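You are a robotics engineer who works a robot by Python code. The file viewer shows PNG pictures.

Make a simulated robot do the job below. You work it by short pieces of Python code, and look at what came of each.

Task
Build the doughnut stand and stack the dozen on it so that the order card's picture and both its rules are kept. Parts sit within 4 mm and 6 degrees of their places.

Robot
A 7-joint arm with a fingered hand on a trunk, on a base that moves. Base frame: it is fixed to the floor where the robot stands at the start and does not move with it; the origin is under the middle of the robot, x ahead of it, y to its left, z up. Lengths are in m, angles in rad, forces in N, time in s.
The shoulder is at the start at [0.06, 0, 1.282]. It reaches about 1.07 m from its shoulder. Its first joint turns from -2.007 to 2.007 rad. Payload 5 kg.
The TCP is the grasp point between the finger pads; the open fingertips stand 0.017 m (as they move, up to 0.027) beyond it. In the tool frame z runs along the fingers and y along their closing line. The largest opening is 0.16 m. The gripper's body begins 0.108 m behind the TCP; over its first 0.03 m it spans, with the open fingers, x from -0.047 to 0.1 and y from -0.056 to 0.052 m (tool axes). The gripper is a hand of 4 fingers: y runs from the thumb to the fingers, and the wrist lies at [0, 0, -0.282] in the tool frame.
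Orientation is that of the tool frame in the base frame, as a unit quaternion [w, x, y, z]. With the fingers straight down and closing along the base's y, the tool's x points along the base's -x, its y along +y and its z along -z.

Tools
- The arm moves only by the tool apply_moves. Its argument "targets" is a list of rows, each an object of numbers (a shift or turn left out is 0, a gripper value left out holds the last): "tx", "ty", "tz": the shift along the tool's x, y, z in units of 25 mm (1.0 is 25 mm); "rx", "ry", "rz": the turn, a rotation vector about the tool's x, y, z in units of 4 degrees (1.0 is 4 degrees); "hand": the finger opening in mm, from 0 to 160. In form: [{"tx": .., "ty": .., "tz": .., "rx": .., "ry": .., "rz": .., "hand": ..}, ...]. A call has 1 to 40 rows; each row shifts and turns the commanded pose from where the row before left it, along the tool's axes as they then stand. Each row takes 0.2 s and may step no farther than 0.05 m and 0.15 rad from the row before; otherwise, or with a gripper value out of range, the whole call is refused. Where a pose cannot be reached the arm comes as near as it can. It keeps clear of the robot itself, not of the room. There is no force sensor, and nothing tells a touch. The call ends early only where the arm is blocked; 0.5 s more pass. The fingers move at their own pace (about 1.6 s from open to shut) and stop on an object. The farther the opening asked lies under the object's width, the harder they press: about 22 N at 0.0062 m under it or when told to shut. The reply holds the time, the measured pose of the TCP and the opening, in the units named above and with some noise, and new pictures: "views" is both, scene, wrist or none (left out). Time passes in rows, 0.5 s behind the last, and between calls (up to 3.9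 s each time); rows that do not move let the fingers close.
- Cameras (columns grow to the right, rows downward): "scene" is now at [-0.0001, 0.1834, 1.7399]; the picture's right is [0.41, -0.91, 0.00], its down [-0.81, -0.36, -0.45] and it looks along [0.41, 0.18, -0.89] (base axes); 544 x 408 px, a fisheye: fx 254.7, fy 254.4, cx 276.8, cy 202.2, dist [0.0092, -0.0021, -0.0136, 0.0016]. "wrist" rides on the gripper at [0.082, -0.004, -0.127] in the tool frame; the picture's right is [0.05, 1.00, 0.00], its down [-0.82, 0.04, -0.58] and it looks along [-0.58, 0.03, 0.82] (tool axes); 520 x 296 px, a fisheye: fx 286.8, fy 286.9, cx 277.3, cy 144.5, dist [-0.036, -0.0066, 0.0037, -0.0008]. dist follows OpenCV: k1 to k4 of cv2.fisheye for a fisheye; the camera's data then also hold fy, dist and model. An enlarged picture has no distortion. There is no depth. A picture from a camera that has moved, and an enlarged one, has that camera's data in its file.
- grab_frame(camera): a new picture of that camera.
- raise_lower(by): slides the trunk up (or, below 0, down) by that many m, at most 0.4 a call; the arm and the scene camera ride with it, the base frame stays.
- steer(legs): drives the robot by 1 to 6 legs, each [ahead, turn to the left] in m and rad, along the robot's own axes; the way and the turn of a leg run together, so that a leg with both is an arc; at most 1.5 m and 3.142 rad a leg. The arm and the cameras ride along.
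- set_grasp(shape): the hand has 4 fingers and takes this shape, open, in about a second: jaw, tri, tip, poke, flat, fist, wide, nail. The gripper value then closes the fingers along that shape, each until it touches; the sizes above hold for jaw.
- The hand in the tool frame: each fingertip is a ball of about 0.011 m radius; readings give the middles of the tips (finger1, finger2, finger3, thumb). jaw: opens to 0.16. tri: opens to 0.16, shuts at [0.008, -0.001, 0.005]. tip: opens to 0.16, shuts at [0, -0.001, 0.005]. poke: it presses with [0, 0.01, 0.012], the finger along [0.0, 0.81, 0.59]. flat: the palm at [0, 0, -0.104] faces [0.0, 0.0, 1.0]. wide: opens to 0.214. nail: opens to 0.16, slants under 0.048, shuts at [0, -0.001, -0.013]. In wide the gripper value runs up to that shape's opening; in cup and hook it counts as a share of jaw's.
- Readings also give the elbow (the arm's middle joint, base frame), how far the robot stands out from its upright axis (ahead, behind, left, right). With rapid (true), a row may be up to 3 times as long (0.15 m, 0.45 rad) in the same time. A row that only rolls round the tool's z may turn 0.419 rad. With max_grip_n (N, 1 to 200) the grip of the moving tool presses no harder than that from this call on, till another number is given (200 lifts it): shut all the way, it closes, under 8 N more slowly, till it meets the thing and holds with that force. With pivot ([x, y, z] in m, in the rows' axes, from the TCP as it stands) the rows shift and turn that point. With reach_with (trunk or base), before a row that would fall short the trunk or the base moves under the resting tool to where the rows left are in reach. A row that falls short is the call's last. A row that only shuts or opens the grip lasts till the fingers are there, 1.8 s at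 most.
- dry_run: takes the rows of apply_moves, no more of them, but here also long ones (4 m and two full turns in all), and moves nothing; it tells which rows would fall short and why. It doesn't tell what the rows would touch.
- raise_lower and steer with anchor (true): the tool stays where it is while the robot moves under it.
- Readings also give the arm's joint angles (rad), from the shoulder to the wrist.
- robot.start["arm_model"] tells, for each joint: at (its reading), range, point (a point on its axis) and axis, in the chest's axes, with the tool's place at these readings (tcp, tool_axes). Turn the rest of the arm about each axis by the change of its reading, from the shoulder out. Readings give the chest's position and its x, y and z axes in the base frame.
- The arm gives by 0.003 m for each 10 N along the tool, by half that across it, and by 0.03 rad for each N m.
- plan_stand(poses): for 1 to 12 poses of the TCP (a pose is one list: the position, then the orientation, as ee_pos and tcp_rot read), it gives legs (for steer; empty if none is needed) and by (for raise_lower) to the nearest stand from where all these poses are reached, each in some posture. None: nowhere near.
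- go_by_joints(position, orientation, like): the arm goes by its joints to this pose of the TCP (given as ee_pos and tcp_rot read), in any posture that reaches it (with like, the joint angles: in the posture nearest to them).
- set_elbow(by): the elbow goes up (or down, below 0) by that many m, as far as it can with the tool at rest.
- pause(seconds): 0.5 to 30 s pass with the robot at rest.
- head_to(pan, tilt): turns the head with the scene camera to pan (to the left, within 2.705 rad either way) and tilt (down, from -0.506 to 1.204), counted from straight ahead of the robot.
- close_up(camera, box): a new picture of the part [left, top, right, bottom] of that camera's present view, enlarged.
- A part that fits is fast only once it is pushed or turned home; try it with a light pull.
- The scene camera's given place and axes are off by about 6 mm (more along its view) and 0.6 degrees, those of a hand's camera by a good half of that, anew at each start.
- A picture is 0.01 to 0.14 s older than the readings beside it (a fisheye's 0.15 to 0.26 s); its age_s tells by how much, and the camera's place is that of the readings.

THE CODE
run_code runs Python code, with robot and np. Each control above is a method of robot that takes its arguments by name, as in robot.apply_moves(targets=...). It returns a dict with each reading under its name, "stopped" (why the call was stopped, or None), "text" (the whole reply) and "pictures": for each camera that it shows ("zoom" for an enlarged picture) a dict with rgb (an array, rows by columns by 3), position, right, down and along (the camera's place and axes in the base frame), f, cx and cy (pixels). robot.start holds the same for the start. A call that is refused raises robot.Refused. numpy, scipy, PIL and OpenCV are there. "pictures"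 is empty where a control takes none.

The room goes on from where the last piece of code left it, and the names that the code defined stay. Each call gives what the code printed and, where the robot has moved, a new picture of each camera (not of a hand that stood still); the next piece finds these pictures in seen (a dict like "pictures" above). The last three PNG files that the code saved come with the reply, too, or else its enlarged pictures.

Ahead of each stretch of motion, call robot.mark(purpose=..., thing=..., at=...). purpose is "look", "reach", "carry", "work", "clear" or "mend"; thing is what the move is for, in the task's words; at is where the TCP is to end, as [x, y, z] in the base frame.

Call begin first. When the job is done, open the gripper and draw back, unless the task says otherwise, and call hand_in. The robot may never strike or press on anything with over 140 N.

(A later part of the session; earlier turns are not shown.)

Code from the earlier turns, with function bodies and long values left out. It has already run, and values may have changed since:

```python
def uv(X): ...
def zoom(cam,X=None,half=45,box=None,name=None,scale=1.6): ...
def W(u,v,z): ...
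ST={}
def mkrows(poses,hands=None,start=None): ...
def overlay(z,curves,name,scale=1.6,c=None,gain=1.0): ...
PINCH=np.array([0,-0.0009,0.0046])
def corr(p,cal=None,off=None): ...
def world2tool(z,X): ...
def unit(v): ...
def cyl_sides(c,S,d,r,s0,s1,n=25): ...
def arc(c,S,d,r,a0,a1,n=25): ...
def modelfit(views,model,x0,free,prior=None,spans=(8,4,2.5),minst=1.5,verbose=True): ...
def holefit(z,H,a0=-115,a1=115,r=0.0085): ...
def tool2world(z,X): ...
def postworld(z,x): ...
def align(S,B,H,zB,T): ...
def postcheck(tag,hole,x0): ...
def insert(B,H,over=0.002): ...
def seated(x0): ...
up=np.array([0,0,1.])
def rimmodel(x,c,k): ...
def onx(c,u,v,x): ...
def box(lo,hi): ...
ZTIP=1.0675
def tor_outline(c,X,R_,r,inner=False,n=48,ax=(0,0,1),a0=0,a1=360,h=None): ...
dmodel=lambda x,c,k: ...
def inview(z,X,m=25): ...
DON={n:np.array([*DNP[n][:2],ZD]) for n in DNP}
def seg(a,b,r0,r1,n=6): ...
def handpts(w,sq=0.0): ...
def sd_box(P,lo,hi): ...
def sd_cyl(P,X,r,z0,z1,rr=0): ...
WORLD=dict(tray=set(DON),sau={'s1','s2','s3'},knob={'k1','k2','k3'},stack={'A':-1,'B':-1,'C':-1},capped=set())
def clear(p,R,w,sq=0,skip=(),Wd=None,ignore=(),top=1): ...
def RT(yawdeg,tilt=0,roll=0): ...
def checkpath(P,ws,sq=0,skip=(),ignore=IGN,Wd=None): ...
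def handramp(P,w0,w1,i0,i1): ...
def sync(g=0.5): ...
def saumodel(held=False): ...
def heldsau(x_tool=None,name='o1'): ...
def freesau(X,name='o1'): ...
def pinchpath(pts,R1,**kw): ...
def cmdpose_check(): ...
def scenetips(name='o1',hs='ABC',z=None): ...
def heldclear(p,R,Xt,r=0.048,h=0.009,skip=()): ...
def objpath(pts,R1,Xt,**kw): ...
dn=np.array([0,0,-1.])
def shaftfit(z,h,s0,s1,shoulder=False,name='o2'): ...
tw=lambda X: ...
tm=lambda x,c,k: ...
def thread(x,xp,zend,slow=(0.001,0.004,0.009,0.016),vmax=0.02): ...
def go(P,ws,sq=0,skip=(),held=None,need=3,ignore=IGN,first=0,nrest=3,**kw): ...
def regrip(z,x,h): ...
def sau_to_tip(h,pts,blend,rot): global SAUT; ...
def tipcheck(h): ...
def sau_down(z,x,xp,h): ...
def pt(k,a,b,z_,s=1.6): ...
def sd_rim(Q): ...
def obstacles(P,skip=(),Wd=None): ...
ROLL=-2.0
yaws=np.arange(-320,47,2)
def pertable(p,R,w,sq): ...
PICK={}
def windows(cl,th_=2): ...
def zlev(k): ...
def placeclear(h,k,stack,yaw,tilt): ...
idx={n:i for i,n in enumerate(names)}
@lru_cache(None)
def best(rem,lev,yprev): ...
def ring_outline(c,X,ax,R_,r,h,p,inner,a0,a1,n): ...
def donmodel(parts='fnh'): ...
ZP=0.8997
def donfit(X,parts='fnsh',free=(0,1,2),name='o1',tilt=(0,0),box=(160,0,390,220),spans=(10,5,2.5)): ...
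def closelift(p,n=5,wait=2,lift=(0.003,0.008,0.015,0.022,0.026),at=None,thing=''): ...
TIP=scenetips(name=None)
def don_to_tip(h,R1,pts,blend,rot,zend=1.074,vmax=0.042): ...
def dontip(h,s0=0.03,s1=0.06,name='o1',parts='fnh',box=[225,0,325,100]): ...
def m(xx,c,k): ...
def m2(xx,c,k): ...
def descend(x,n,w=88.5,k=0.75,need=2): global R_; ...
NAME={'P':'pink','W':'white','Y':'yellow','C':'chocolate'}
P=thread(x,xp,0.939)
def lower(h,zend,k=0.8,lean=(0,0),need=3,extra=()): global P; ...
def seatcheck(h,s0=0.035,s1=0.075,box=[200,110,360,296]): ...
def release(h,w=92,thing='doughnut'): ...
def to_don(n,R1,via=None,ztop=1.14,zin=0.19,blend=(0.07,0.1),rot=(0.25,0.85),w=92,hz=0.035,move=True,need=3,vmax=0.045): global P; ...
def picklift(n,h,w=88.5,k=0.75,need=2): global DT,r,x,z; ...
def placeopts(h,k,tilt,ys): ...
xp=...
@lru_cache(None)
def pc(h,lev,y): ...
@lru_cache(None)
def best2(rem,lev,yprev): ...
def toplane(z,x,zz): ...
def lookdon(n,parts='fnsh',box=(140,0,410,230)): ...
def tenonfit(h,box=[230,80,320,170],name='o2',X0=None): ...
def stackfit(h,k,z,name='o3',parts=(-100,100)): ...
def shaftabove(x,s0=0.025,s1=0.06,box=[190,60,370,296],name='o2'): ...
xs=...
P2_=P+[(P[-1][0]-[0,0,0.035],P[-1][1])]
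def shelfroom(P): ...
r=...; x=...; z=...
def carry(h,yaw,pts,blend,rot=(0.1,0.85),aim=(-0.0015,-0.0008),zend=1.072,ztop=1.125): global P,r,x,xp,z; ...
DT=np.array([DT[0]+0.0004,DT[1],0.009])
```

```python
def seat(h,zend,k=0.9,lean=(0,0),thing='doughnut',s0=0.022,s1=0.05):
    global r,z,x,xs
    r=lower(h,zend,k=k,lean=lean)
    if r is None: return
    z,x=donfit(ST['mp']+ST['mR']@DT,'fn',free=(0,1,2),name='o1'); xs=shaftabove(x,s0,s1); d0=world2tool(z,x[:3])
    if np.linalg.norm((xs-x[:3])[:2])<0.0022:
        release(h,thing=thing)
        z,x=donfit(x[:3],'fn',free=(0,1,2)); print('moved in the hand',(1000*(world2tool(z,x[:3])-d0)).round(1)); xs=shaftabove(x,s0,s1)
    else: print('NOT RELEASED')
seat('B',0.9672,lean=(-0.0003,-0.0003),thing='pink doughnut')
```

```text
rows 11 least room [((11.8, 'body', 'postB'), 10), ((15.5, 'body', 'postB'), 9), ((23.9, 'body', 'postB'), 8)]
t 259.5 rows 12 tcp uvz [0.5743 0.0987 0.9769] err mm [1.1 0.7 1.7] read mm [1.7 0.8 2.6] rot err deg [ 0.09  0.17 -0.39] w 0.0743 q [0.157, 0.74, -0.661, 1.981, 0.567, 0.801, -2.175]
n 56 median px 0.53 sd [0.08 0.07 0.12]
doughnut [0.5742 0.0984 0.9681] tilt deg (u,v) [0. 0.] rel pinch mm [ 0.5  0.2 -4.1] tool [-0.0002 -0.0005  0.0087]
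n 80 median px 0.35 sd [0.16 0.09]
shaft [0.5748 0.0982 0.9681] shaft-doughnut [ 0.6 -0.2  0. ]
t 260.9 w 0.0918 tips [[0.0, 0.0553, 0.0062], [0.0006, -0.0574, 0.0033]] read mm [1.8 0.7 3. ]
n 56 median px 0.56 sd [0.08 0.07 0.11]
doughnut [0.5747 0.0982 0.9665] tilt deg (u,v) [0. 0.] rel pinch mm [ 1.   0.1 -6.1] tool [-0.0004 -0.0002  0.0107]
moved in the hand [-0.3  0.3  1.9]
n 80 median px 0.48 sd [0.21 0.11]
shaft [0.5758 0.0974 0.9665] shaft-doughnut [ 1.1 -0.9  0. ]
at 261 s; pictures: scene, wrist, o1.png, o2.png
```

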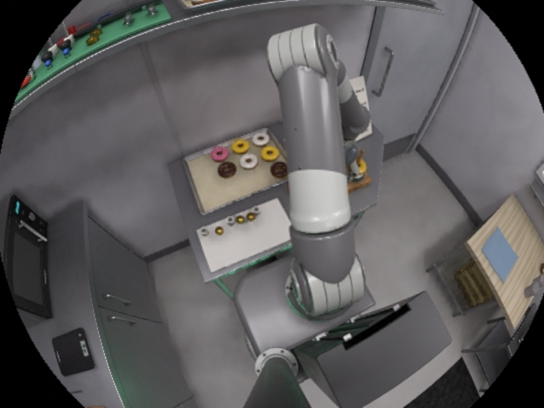

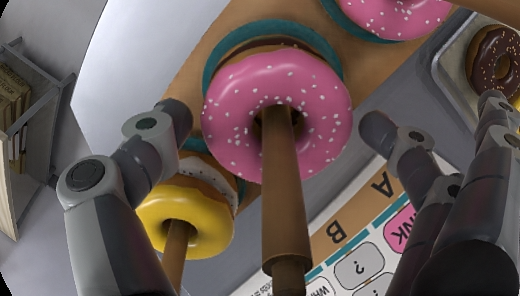

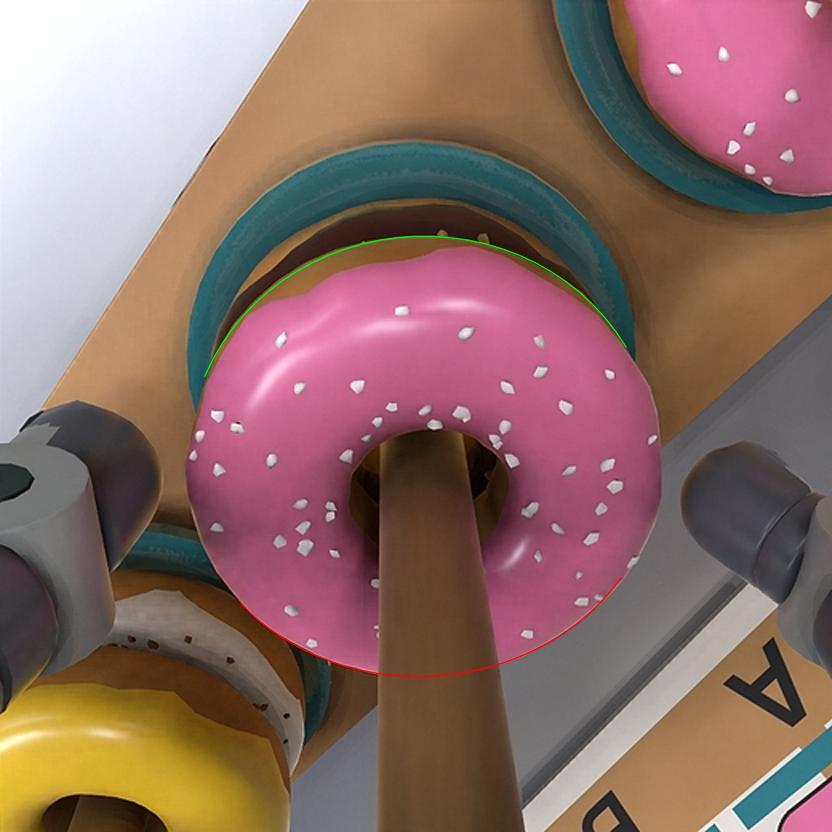

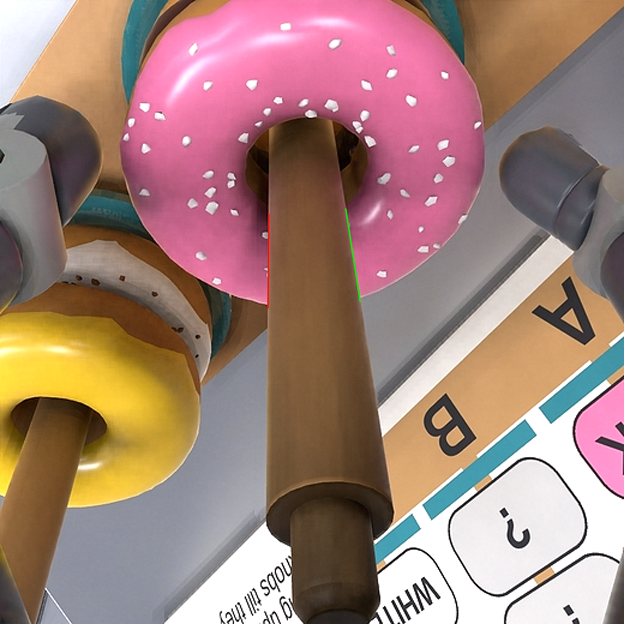

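```python
def reach(n,yaw,via,zin=0.085,blend=(0.045,0.08,0.1,0.05),rot=(0.2,0.88),w=92,ztop=1.125):
    global r,z,x,P
    pin=ST['cp']+ST['cR']@PINCH; D=np.array([*DON[n][:2],ZP])
    P=pinchpath([[pin[0],pin[1],ztop]]+via+[D+[0,0,zin],D+[0,0,0.035]],RT(yaw,0,ROLL),vmax=0.045,wmax=0.145,blend=list(blend),rot=rot)
    sr=shelfroom(P); t=robot.dry_run(targets=mkrows(P[:39]+[(P[-1][0]-[0,0,0.035],P[-1][1])]))['text']; print('shelf',sr,t[:60])
    if sr<0.035 or not t.startswith('every row'): print(t); r=None; return
    robot.mark(purpose='reach',thing=NAME[n[0]]+' doughnut',at=[float(a) for a in D])
    r=go(P,[92]*10+[w]*(len(P)-10),nrest=2)
    if r is not None: z,x=lookdon(n)
reach('C1',-36,[W(0.59,0.27,1.125)],zin=0.10,blend=(0.045,0.09,0.06))
```

```text
shelf 0.046 every row is in reach
fingertips at the last pose, as now be
rows 21 least room [((3.4, 'finger', 'stackB'), 0), ((7.5, 'finger', 'stackB'), 1), ((19.0, 'thumb', 'C1'), 20)]
t 265.6 rows 23 tcp uvz [0.8276 0.4577 0.9391] err mm [-0.7  0.4 -0.2] read mm [-0.8  0.8  0.8] rot err deg [-0.03 -0.05 -0.17] w 0.0917 q [-0.436, 1.004, -0.546, 1.485, 0.424, 0.96, -1.592]
n 104 median px 0.45 sd [0.08 0.05 0.15]
doughnut [0.8285 0.4565 0.8953] tilt deg (u,v) [0. 0.] rel pinch mm [  1.3  -0.6 -39.2] tool [-0.0014 -0.002   0.0438]
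from map [-0.   0.1 -0.7] rel pinch [  0.7  -0.2 -37.7]
at 266 s; pictures: scene, wrist, o1.png
```

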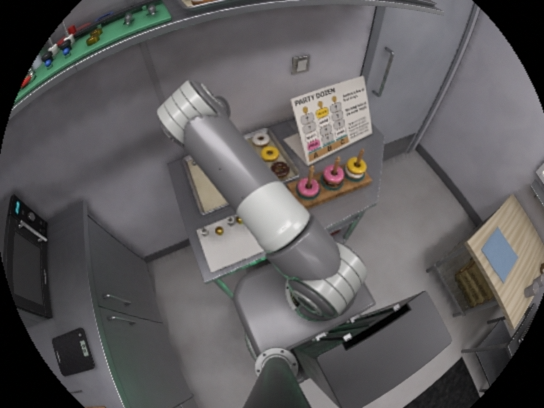

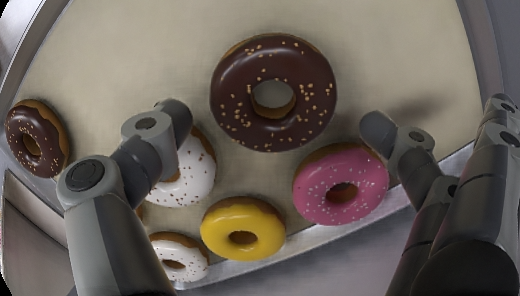

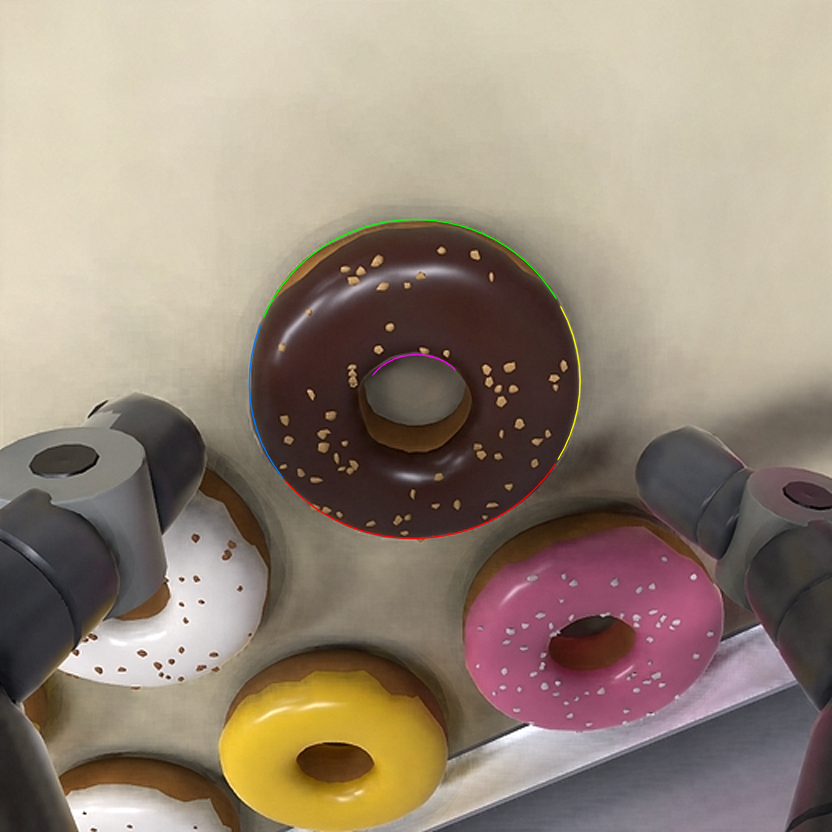

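```python
def heldok():
    global DT
    ok=0.005<DT[2]<0.0125 and abs(DT[0])<0.004 and abs(DT[1])<0.004 and np.degrees(np.hypot(x[3],x[4]))<4 and abs(x[2]-0.922)<0.005
    if ok: DT=np.array([DT[0]+0.0004,DT[1],DT[2]-0.0007])
    else: print('HOLD DOUBTFUL')
    return ok
if picklift('C1','C',w=92,k=0.9) and heldok():
    carry('C',-52,[W(0.81,0.44,0.99),W(0.59,0.28,1.13)],[0.05,0.1,0.03])
```

```text
rows 5 least room [((4.7, 'thumb', 'C1'), 3), ((4.7, 'thumb', 'C1'), 4), ((5.8, 'thumb', 'C1'), 2)]
t 266.9 rows 5 tcp uvz [0.8294 0.4591 0.9028] err mm [ 0.5  2.1 -1.6] read mm [0.7 2.7 0.5] rot err deg [ 0.08 -0.1  -0.24] w 0.0917 q [-0.414, 1.063, -0.513, 1.463, 0.457, 0.908, -1.585]
t 268.6 w 0.0749 tips [[0.0001, 0.0468, 0.0061], [-0.0003, -0.0519, 0.004]] read mm [0.7 2.6 0.9]
t 270.0 rows 5 tcp uvz [0.8284 0.4579 0.9301] err mm [-0.6  0.9 -0.3] read mm [ 0.7  2.9 -0.9] rot err deg [ 0.03 -0.16 -0.23] w 0.0749 q [-0.435, 1.023, -0.546, 1.478, 0.442, 0.949, -1.597]
[[ 0.0296  0.109  -0.0019]
 [ 0.0001  0.0468  0.0061]
 [-0.0296  0.1015  0.0024]
 [-0.0003 -0.0519  0.004 ]]
n 80 median px 0.54 sd [0.09 0.06 0.17 3.98 5.14]
doughnut [0.8291 0.4564 0.9204] tilt deg (u,v) [-0.6 -0.7] rel pinch mm [ 1.1 -0.9 -5. ] tool [-0.0014 -0.0011  0.0096]
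shelf 0.049
rows 24 least room [((20.9, 'thumb', 'W2'), 0), ((27.5, 'thumb', 'W2'), 1), ((35.4, 'finger', 'postC'), 23)]
held room [((7.6, 'postC'), 23), ((10.2, 'postC'), 22), ((10.5, 'postC'), 21)]
t 275.2 rows 26 tcp uvz [ 0.5713 -0.0101  1.0832] err mm [1.2 0.7 2.3] read mm [ 0.5 -0.6  1.6] rot err deg [ 0.15 -0.09 -0.14] w 0.0746 q [0.284, 0.71, -0.773, 1.7, 0.302, 1.157, -2.299]
n 80 median px 0.46 sd [0.09 0.06 0.15 3.33 4.38]
doughnut [ 0.5716 -0.0117  1.0744] tilt deg (u,v) [ 0.1 -1.2] rel pinch mm [ 1.  -1.1 -4.2] tool [-0.0015 -0.001   0.0089]
n 40 median px 0.11 sd [0.02 0.01]
tenon [ 0.5721 -0.0125  1.0675] tenon-doughnut [ 0.8 -1.1 -7.6]
at 275 s; pictures: scene, wrist, o1.png, o2.png
```

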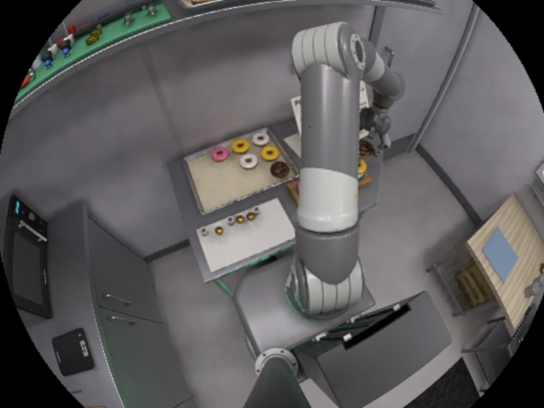

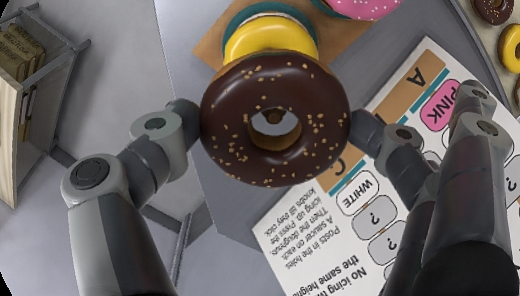

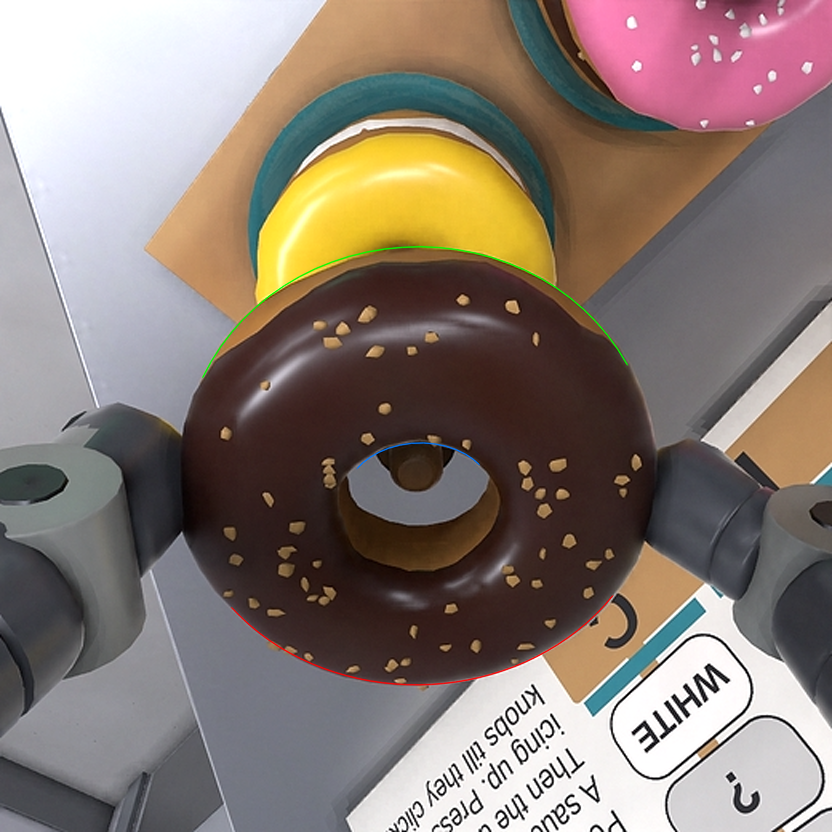

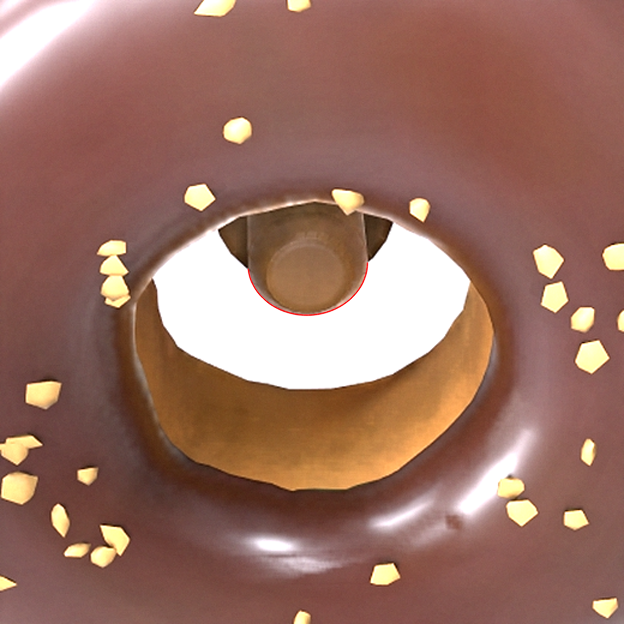

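```python
print(ST['tips'])
x[2]=0.5*(x[2]+(ST['cp']+ST['cR']@DT)[2]+0.0013)
seat('C',0.997,k=0.7,thing='chocolate doughnut',s0=0.02,s1=0.045)
```

```text
[[ 0.0296  0.109  -0.0019]
 [ 0.0001  0.0468  0.0061]
 [-0.0296  0.1015  0.0024]
 [-0.0003 -0.0519  0.004 ]]
rows 10 least room [((19.7, 'spare', 'stackB'), 9), ((21.9, 'spare', 'stackB'), 8), ((27.3, 'spare', 'stackB'), 7)]
t 277.5 rows 11 tcp uvz [ 0.5722 -0.0114  1.0043] err mm [1.6 0.2 0.6] read mm [ 1.7 -0.1  0.8] rot err deg [ 0.13 -0.03 -0.13] w 0.0746 q [0.34, 0.827, -0.693, 1.714, 0.44, 1.014, -2.318]
n 65 median px 0.61 sd [0.08 0.06 0.11]
doughnut [ 0.5731 -0.0131  0.9947] tilt deg (u,v) [0. 0.] rel pinch mm [ 1.5 -1.3 -5. ] tool [-0.0019 -0.0007  0.0096]
n 80 median px 0.05 sd [0.11 0.07]
shaft [ 0.5715 -0.0122  0.9947] shaft-doughnut [-1.6  1.   0. ]
t 278.9 w 0.092 tips [[-0.0006, 0.0563, 0.0052], [-0.0001, -0.059, 0.0041]] read mm [ 1.6 -0.1  1.2]
n 62 median px 0.62 sd [0.09 0.05 0.12]
doughnut [ 0.5729 -0.0131  0.9952] tilt deg (u,v) [0. 0.] rel pinch mm [ 1.3 -1.2 -5. ] tool [-0.0017 -0.0008  0.0096]
moved in the hand [ 0.2 -0.1 -0. ]
n 80 median px 0.05 sd [0.11 0.06]
shaft [ 0.5714 -0.0122  0.9952] shaft-doughnut [-1.5  0.9  0. ]
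at 279 s; pictures: scene, wrist, o1.png, o2.png
```

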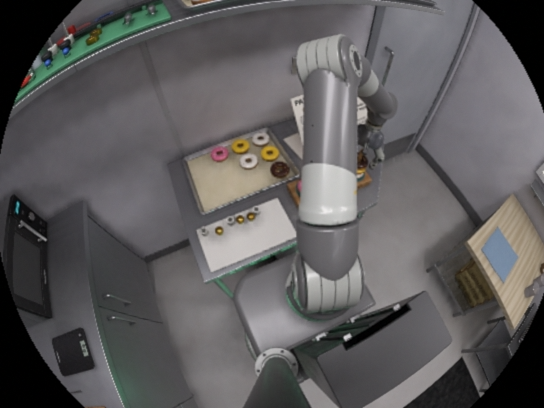

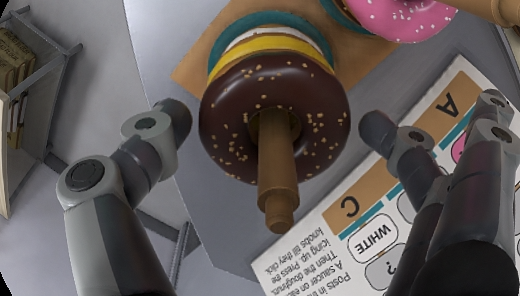

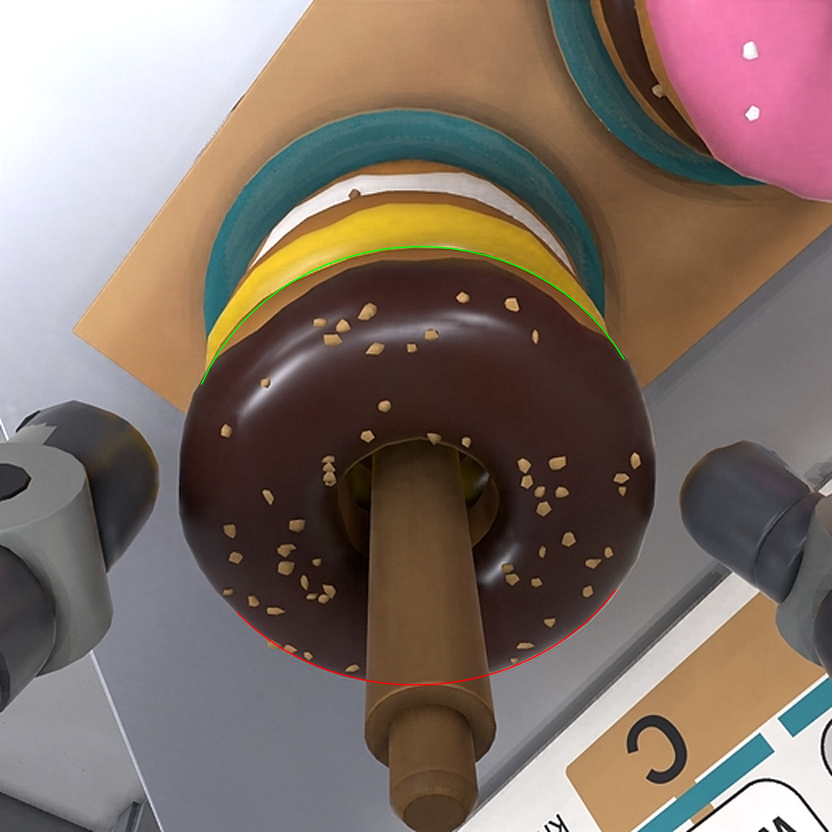

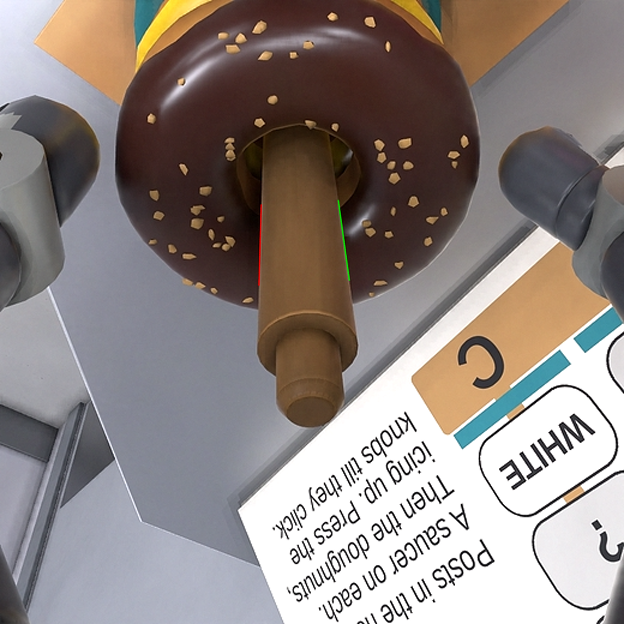

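```python
def win(n):
    T=PICK[n,0]; o=[idx[m] for m in WORLD['tray'] if m!=n]; cl=np.minimum(T[:,o].min(1),T[:,12]) if o else T[:,12]
    return [(int(y),round(float(c),1)) for y,c in zip(yaws,cl) if y>-100 and c>3 and y%4==0]
print(win('P2'))
reach('P2',36,[W(0.585,0.27,1.125),W(0.72,0.37,1.02)])
```

```text
[(32, 6.0), (36, 9.6), (40, 9.5), (44, 7.1)]
shelf 0.049 every row is in reach
fingertips at the last pose, as now be
rows 25 least room [((3.8, 'finger', 'stackC'), 0), ((6.4, 'finger', 'stackC'), 1), ((16.8, 'thumb', 'stackC'), 2)]
t 284.4 rows 27 tcp uvz [0.9278 0.4592 0.9389] err mm [ 0.1  1.2 -0.4] read mm [ 1.1  3.2 -2.1] rot err deg [ 0.09  0.07 -0.17] w 0.092 q [-0.194, 1.229, -0.297, 0.883, -0.01, 1.285, -2.662]
n 104 median px 0.6 sd [0.09 0.09 0.17]
doughnut [0.9295 0.458  0.8967] tilt deg (u,v) [0. 0.] rel pinch mm [  1.3  -0.7 -37.5] tool [-0.0007 -0.0034  0.0421]
from map [ 1.3  0.6 -0.7] rel pinch [  1.2  -0.7 -37.5]
at 284 s; pictures: scene, wrist, o1.png
```

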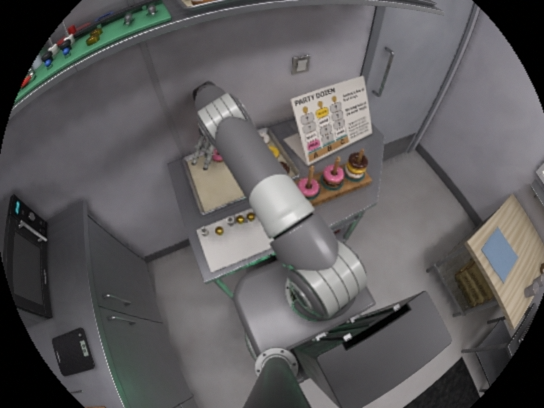

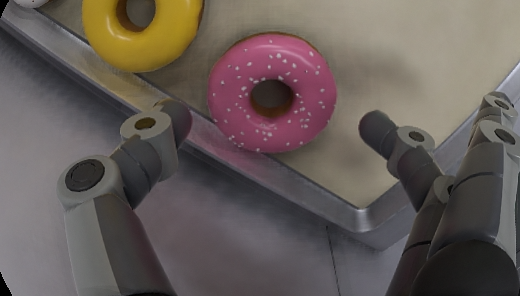

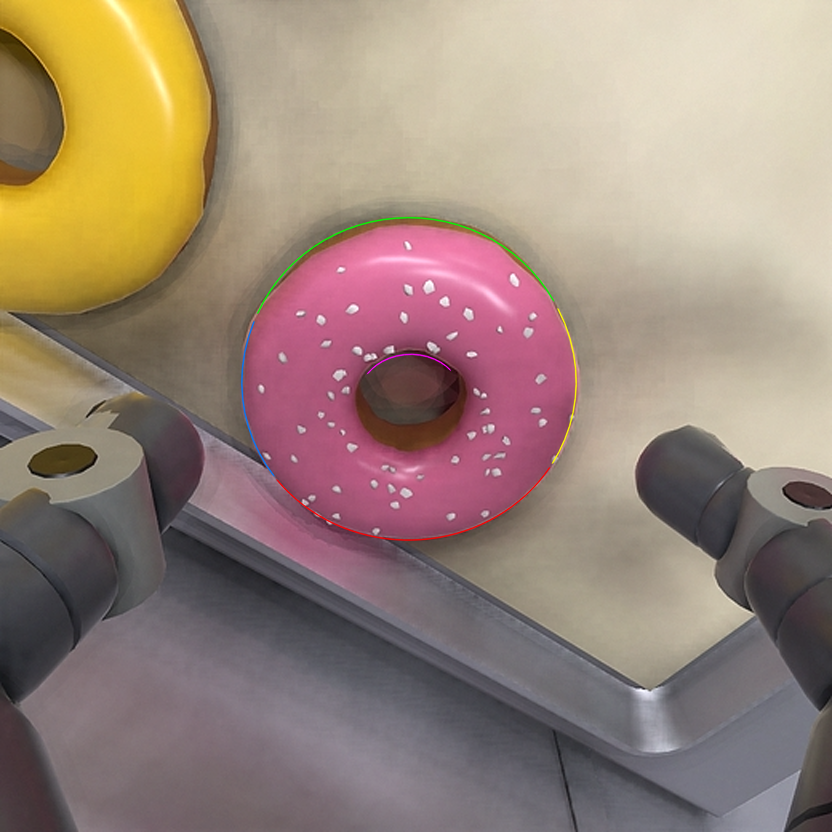

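```python
if picklift('P2','C',w=92,k=0.9) and heldok():
    carry('C',-42,[W(0.91,0.445,0.985),W(0.72,0.37,1.02),W(0.585,0.27,1.13)],[0.04,0.1,0.08,0.03])
```

```text
rows 5 least room [((3.8, 'finger', 'P2'), 4), ((3.9, 'finger', 'P2'), 3), ((5.6, 'finger', 'P2'), 2)]
t 285.7 rows 5 tcp uvz [0.9299 0.4585 0.9037] err mm [ 1.1  1.1 -0.6] read mm [-0.   2.2 -0.7] rot err deg [ 0.03  0.09 -0.24] w 0.092 q [-0.192, 1.299, -0.314, 0.836, 0.028, 1.262, -2.663]
t 287.2 w 0.0743 tips [[0.0003, 0.047, 0.0056], [-0.0001, -0.0508, 0.0041]] read mm [ 0.   2.4 -0.8]
t 288.7 rows 5 tcp uvz [0.9305 0.4584 0.9306] err mm [1.7 1.  0.2] read mm [ 0.9  1.8 -1.2] rot err deg [ 0.13  0.04 -0.24] w 0.0742 q [-0.197, 1.25, -0.314, 0.866, 0.01, 1.285, -2.67]
[[ 0.0307  0.1039  0.0007]
 [ 0.0003  0.047   0.0056]
 [-0.0298  0.1111 -0.004 ]
 [-0.0001 -0.0508  0.0041]]
n 80 median px 0.56 sd [0.07 0.11 0.19 5.97 4.25]
doughnut [0.9304 0.4579 0.9218] tilt deg (u,v) [-2.2 -0.2] rel pinch mm [-0.5  0.1 -4.1] tool [ 0.0004 -0.0006  0.0087]
shelf 0.048
rows 26 least room [((19.5, 'thumb', 'Y1'), 0), ((24.2, 'thumb', 'Y1'), 1), ((28.4, 'spare', 'postB'), 25)]
held room [((7.6, 'postC'), 25), ((10.2, 'postC'), 24), ((10.5, 'postC'), 23)]
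t 294.4 rows 28 tcp uvz [ 0.5729 -0.0123  1.0789] err mm [ 2.1  0.  -1.1] read mm [ 2.   0.9 -0.6] rot err deg [ 0.04  0.01 -0.23] w 0.0742 q [0.307, 0.716, -0.747, 1.686, 0.288, 1.159, -2.464]
n 78 median px 0.45 sd [0.1  0.07 0.17 3.54 5.02]
doughnut [ 0.5725 -0.0124  1.0708] tilt deg (u,v) [1.  2.1] rel pinch mm [ 0.1  0.5 -3.5] tool [ 0.0003 -0.0006  0.0081]
n 40 median px 0.28 sd [0.02 0.02]
tenon [ 0.5714 -0.0121  1.0675] tenon-doughnut [-0.8  0.  -4. ]
at 294 s; pictures: scene, wrist, o1.png, o2.png
```

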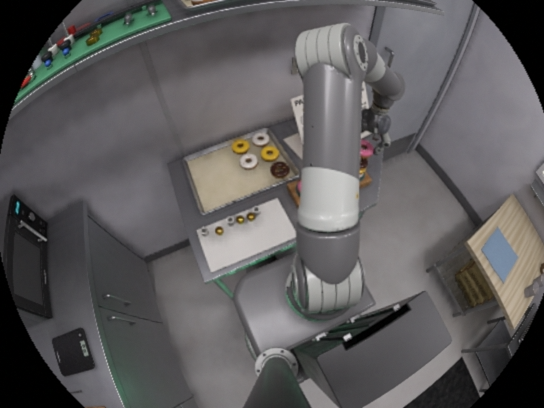

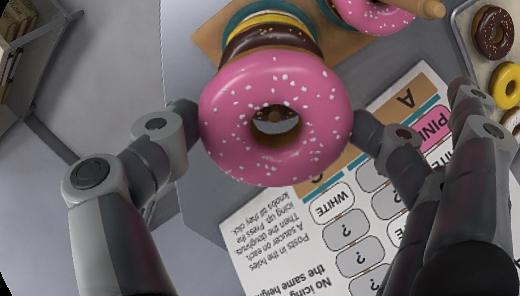

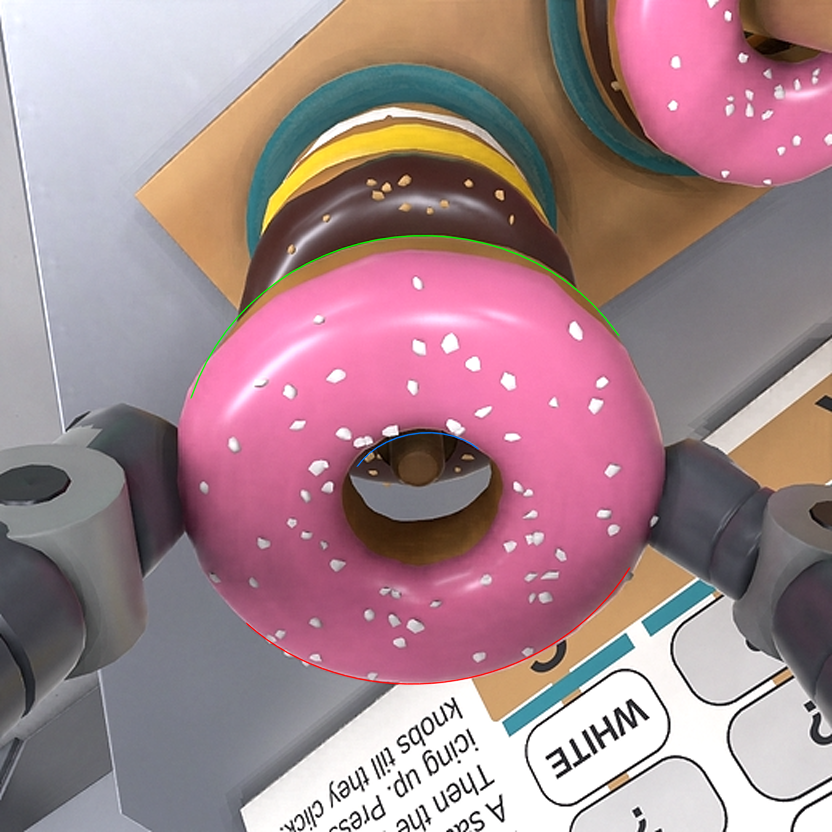

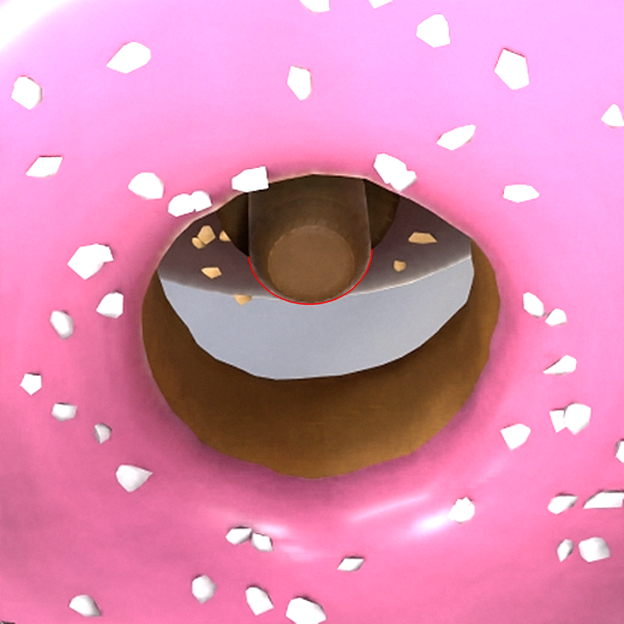

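```python
def avgz(): x[2]=0.5*(x[2]+(ST['cp']+ST['cR']@DT)[2]+0.0013)
avgz(); seat('C',1.026,k=0.8,thing='pink doughnut',s0=0.010,s1=0.028)
zz_=z; xt=tenonfit('C',box=[230,120,320,210],name='o3'); print('tenon-doughnut',(1000*uv(xt-x[:3])).round(1))
```

```text
rows 8 least room [((21.0, 'spare', 'postB'), 7), ((21.2, 'spare', 'postB'), 6), ((21.7, 'spare', 'postB'), 5)]
t 296.4 rows 9 tcp uvz [ 0.5726 -0.0107  1.0336] err mm [2.4 1.7 0. ] read mm [2.6 0.5 0.1] rot err deg [ 0.05 -0.02 -0.33] w 0.0742 q [0.342, 0.777, -0.693, 1.703, 0.363, 1.063, -2.466]
n 66 median px 0.46 sd [0.08 0.08 0.12]
doughnut [ 0.5718 -0.0109  1.0262] tilt deg (u,v) [0. 0.] rel pinch mm [-0.3  0.3 -2.9] tool [ 0.0004 -0.001   0.0075]
n 80 median px 0.05 sd [0.13 0.05]
shaft [ 0.5711 -0.0116  1.0262] shaft-doughnut [-0.7 -0.7  0. ]
t 297.9 w 0.092 tips [[-0.0002, 0.0558, 0.006], [0.0, -0.0578, 0.0038]] read mm [3.4 2.3 0.7]
n 66 median px 0.59 sd [0.08 0.07 0.11]
doughnut [ 0.5723 -0.0108  1.0253] tilt deg (u,v) [0. 0.] rel pinch mm [ 0.1  0.4 -4.3] tool [ 0.0002 -0.0007  0.0089]
moved in the hand [-0.3  0.3  1.5]
n 80 median px 0.06 sd [0.13 0.05]
shaft [ 0.571  -0.0113  1.0253] shaft-doughnut [-1.3 -0.5  0. ]
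n 40 median px 0.73 sd [0.02 0.01]
tenon-doughnut [-0.9 -0.7 42.2]
at 298 s; pictures: scene, wrist, o1.png, o2.png, o3.png
```

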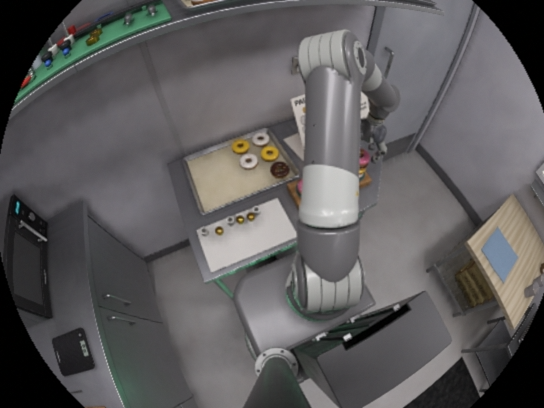

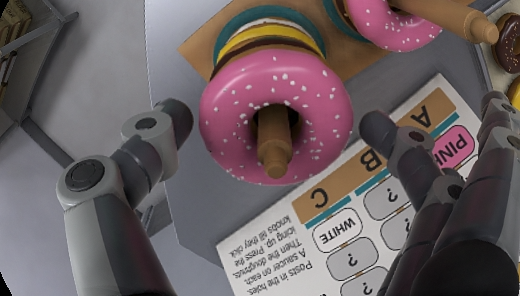

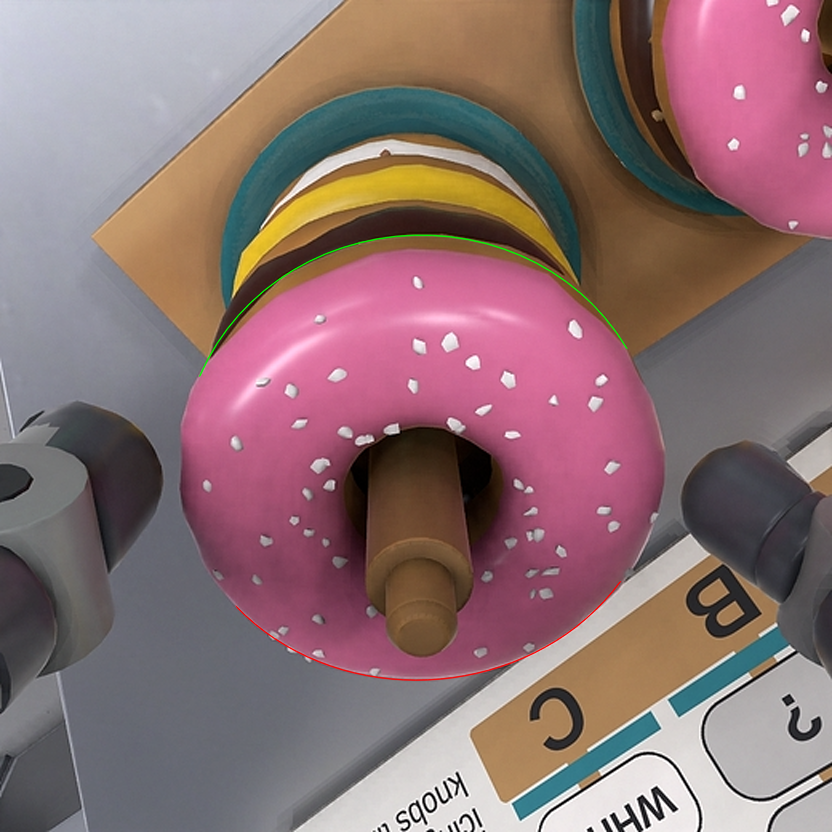

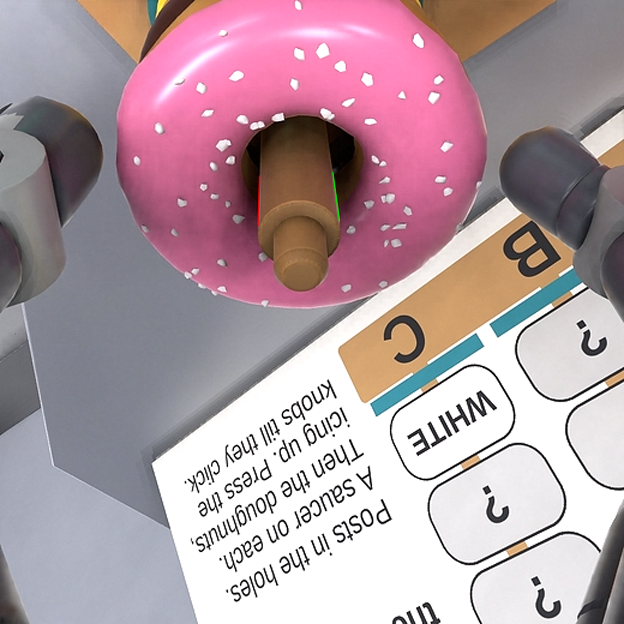

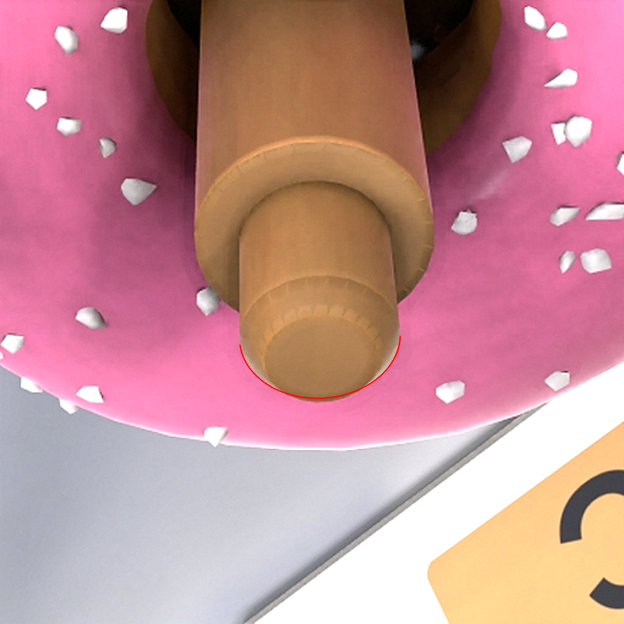

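```python
zp=zoom('wrist',box=[245,135,305,195]); c=corr(zp)
def tenmodel(xx,c,k):
    X=xx[:3]; rt,ch,L=xx[3],xx[4],xx[5]
    return [arc(c,X,up,rt,100,260,20),arc(c,X-[0,0,ch],up,0.005,-70,70,24),arc(c,X-[0,0,L],up,0.005,-70,70,24),arc(c,X-[0,0,L],up,xx[6],-80,80,30)]+cyl_sides(c,X,dn,0.005,0.003,0.011,14)+cyl_sides(c,X,dn,0.008,0.014,0.022,14)
xx=modelfit([(zp,c)],tenmodel,[*xt[:2],ZTIP,0.0035,0.0025,0.012,0.0076],[0,1,2,3,4,5,6],spans=(16,8,4,2.5))
print(uv(xx[:3]),xx[3:]); overlay(zp,tenmodel(xx,c,0),'o1',scale=1.6,gain=1.2)
```

```text
n 154 median px 0.21 sd [0.05 0.02 0.1  0.05 0.08 0.08 0.02]
[ 0.5713 -0.0115  1.0674] [0.0039 0.0015 0.0114 0.0083]
at 298 s; pictures: o1.png
```

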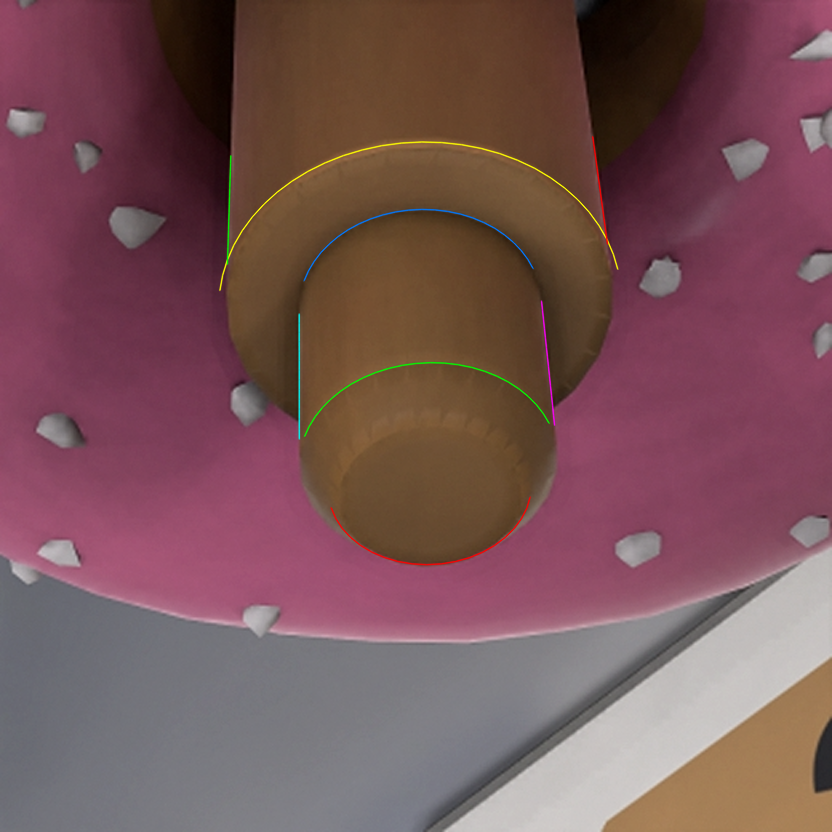

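```python
TIPM={'C':xx[:3].copy()}
print(win('W2'))
reach('W2',-36,[W(0.59,0.26,1.125)],zin=0.10,blend=(0.04,0.08,0.06))
```

```text
[(-40, 7.1), (-36, 11.0), (-32, 7.4), (-28, 3.9), (32, 6.3), (36, 9.9), (40, 13.6), (44, 17.5)]
shelf 0.047 every row is in reach
fingertips at the last pose, as now be
rows 21 least room [((3.2, 'finger', 'stackC'), 0), ((6.6, 'finger', 'stackC'), 1), ((19.0, 'thumb', 'W2'), 20)]
t 302.8 rows 23 tcp uvz [0.8302 0.3569 0.9392] err mm [ 0.5  0.6 -0.2] read mm [ 0.6  2.3 -0.3] rot err deg [ 0.1  -0.1  -0.23] w 0.0922 q [-0.284, 1.025, -0.572, 1.461, 0.44, 0.993, -1.773]
n 104 median px 0.77 sd [0.15 0.09 0.23]
doughnut [0.8307 0.3558 0.8949] tilt deg (u,v) [0. 0.] rel pinch mm [  0.9  -0.4 -39.6] tool [-0.0009 -0.002   0.0442]
from map [ 0.7  0.6 -0.7] rel pinch [  0.2   0.  -37.7]
at 303 s; pictures: scene, wrist, o1.png
```

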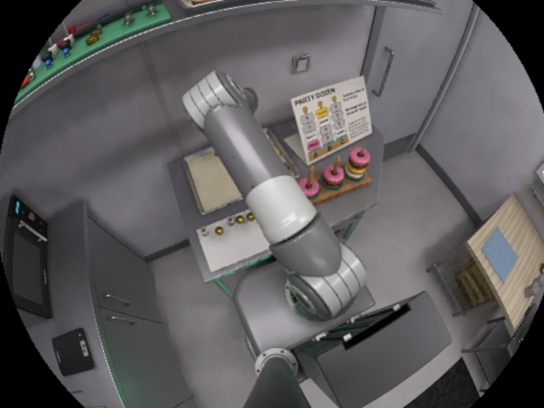

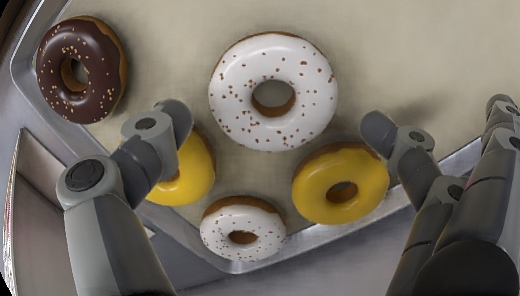

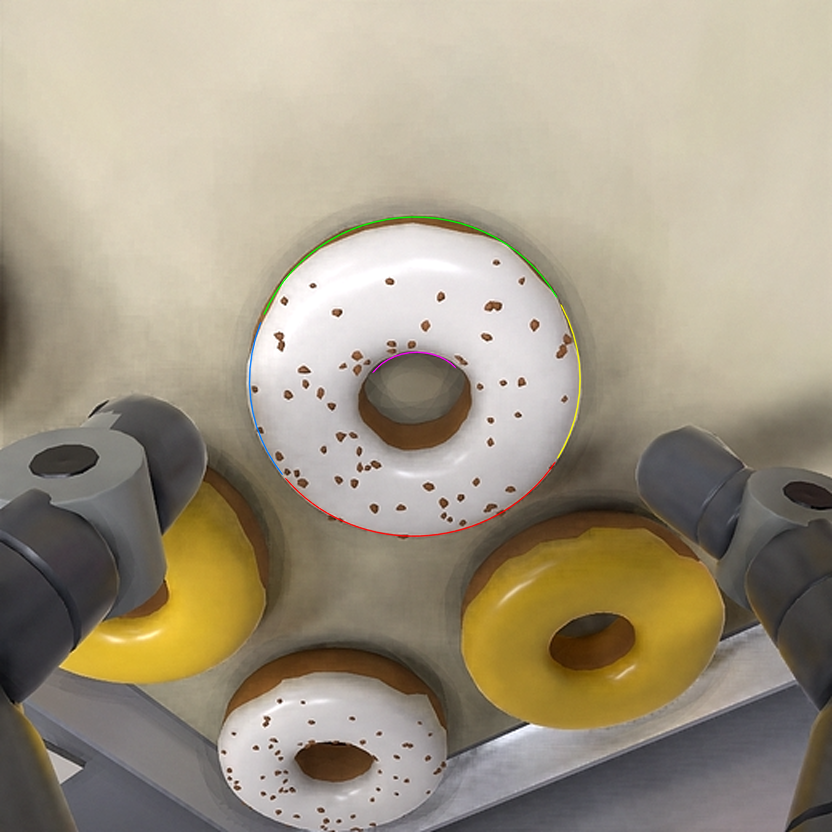

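```python
if picklift('W2','A',w=92,k=0.9) and heldok():
    carry('A',-42,[W(0.81,0.345,0.99),W(0.63,0.24,1.125)],[0.05,0.04,0.03])
```

```text
rows 5 least room [((4.8, 'thumb', 'W2'), 3), ((4.8, 'thumb', 'W2'), 4), ((5.9, 'thumb', 'W2'), 2)]
t 304.0 rows 5 tcp uvz [0.8301 0.3572 0.9054] err mm [0.3 0.9 1.1] read mm [ 1.3  1.6 -0.6] rot err deg [ 0.06 -0.09 -0.21] w 0.0922 q [-0.264, 1.08, -0.539, 1.438, 0.471, 0.942, -1.765]
t 305.5 w 0.074 tips [[0.0, 0.0457, 0.0062], [0.0001, -0.0513, 0.0043]] read mm [ 1.2  1.6 -0.3]
t 306.9 rows 5 tcp uvz [0.8308 0.3565 0.9299] err mm [ 1.1  0.2 -0.4] read mm [ 0.9  0.8 -0.9] rot err deg [ 0.09 -0.2  -0.28] w 0.0738 q [-0.274, 1.033, -0.552, 1.457, 0.438, 0.972, -1.761]
[[ 0.0302  0.1014  0.0019]
 [ 0.      0.0457  0.0062]
 [-0.0303  0.0998  0.0013]
 [ 0.0001 -0.0513  0.0043]]
n 80 median px 0.5 sd [0.11 0.09 0.23 5.11 6.03]
doughnut [0.8311 0.3556 0.9204] tilt deg (u,v) [-0.6  0.3] rel pinch mm [ 0.6 -0.2 -4.8] tool [-0.0006 -0.0009  0.0094]
shelf 0.05
rows 15 least room [((23.0, 'thumb', 'Y2'), 0), ((34.9, 'finger', 'postA'), 14), ((36.2, 'finger', 'postA'), 13)]
held room [((7.2, 'postA'), 14), ((9.8, 'postA'), 13), ((10.1, 'postA'), 12)]
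t 310.6 rows 17 tcp uvz [0.5794 0.208  1.0816] err mm [1.8 1.  0.9] read mm [ 0.8 -0.   1.3] rot err deg [ 0.07  0.07 -0.31] w 0.0737 q [-0.202, 0.415, -0.812, 2.145, 0.258, 0.887, -2.03]
n 80 median px 0.49 sd [0.09 0.08 0.18 4.49 5.89]
doughnut [0.58   0.2066 1.0713] tilt deg (u,v) [-0.5  0.7] rel pinch mm [ 1.1 -0.9 -5.7] tool [-0.0014 -0.001   0.0103]
n 40 median px 0.32 sd [0.02 0.02]
tenon [0.5787 0.2079 1.0675] tenon-doughnut [-0.9  1.1 -4.5]
at 311 s; pictures: scene, wrist, o1.png, o2.png
```

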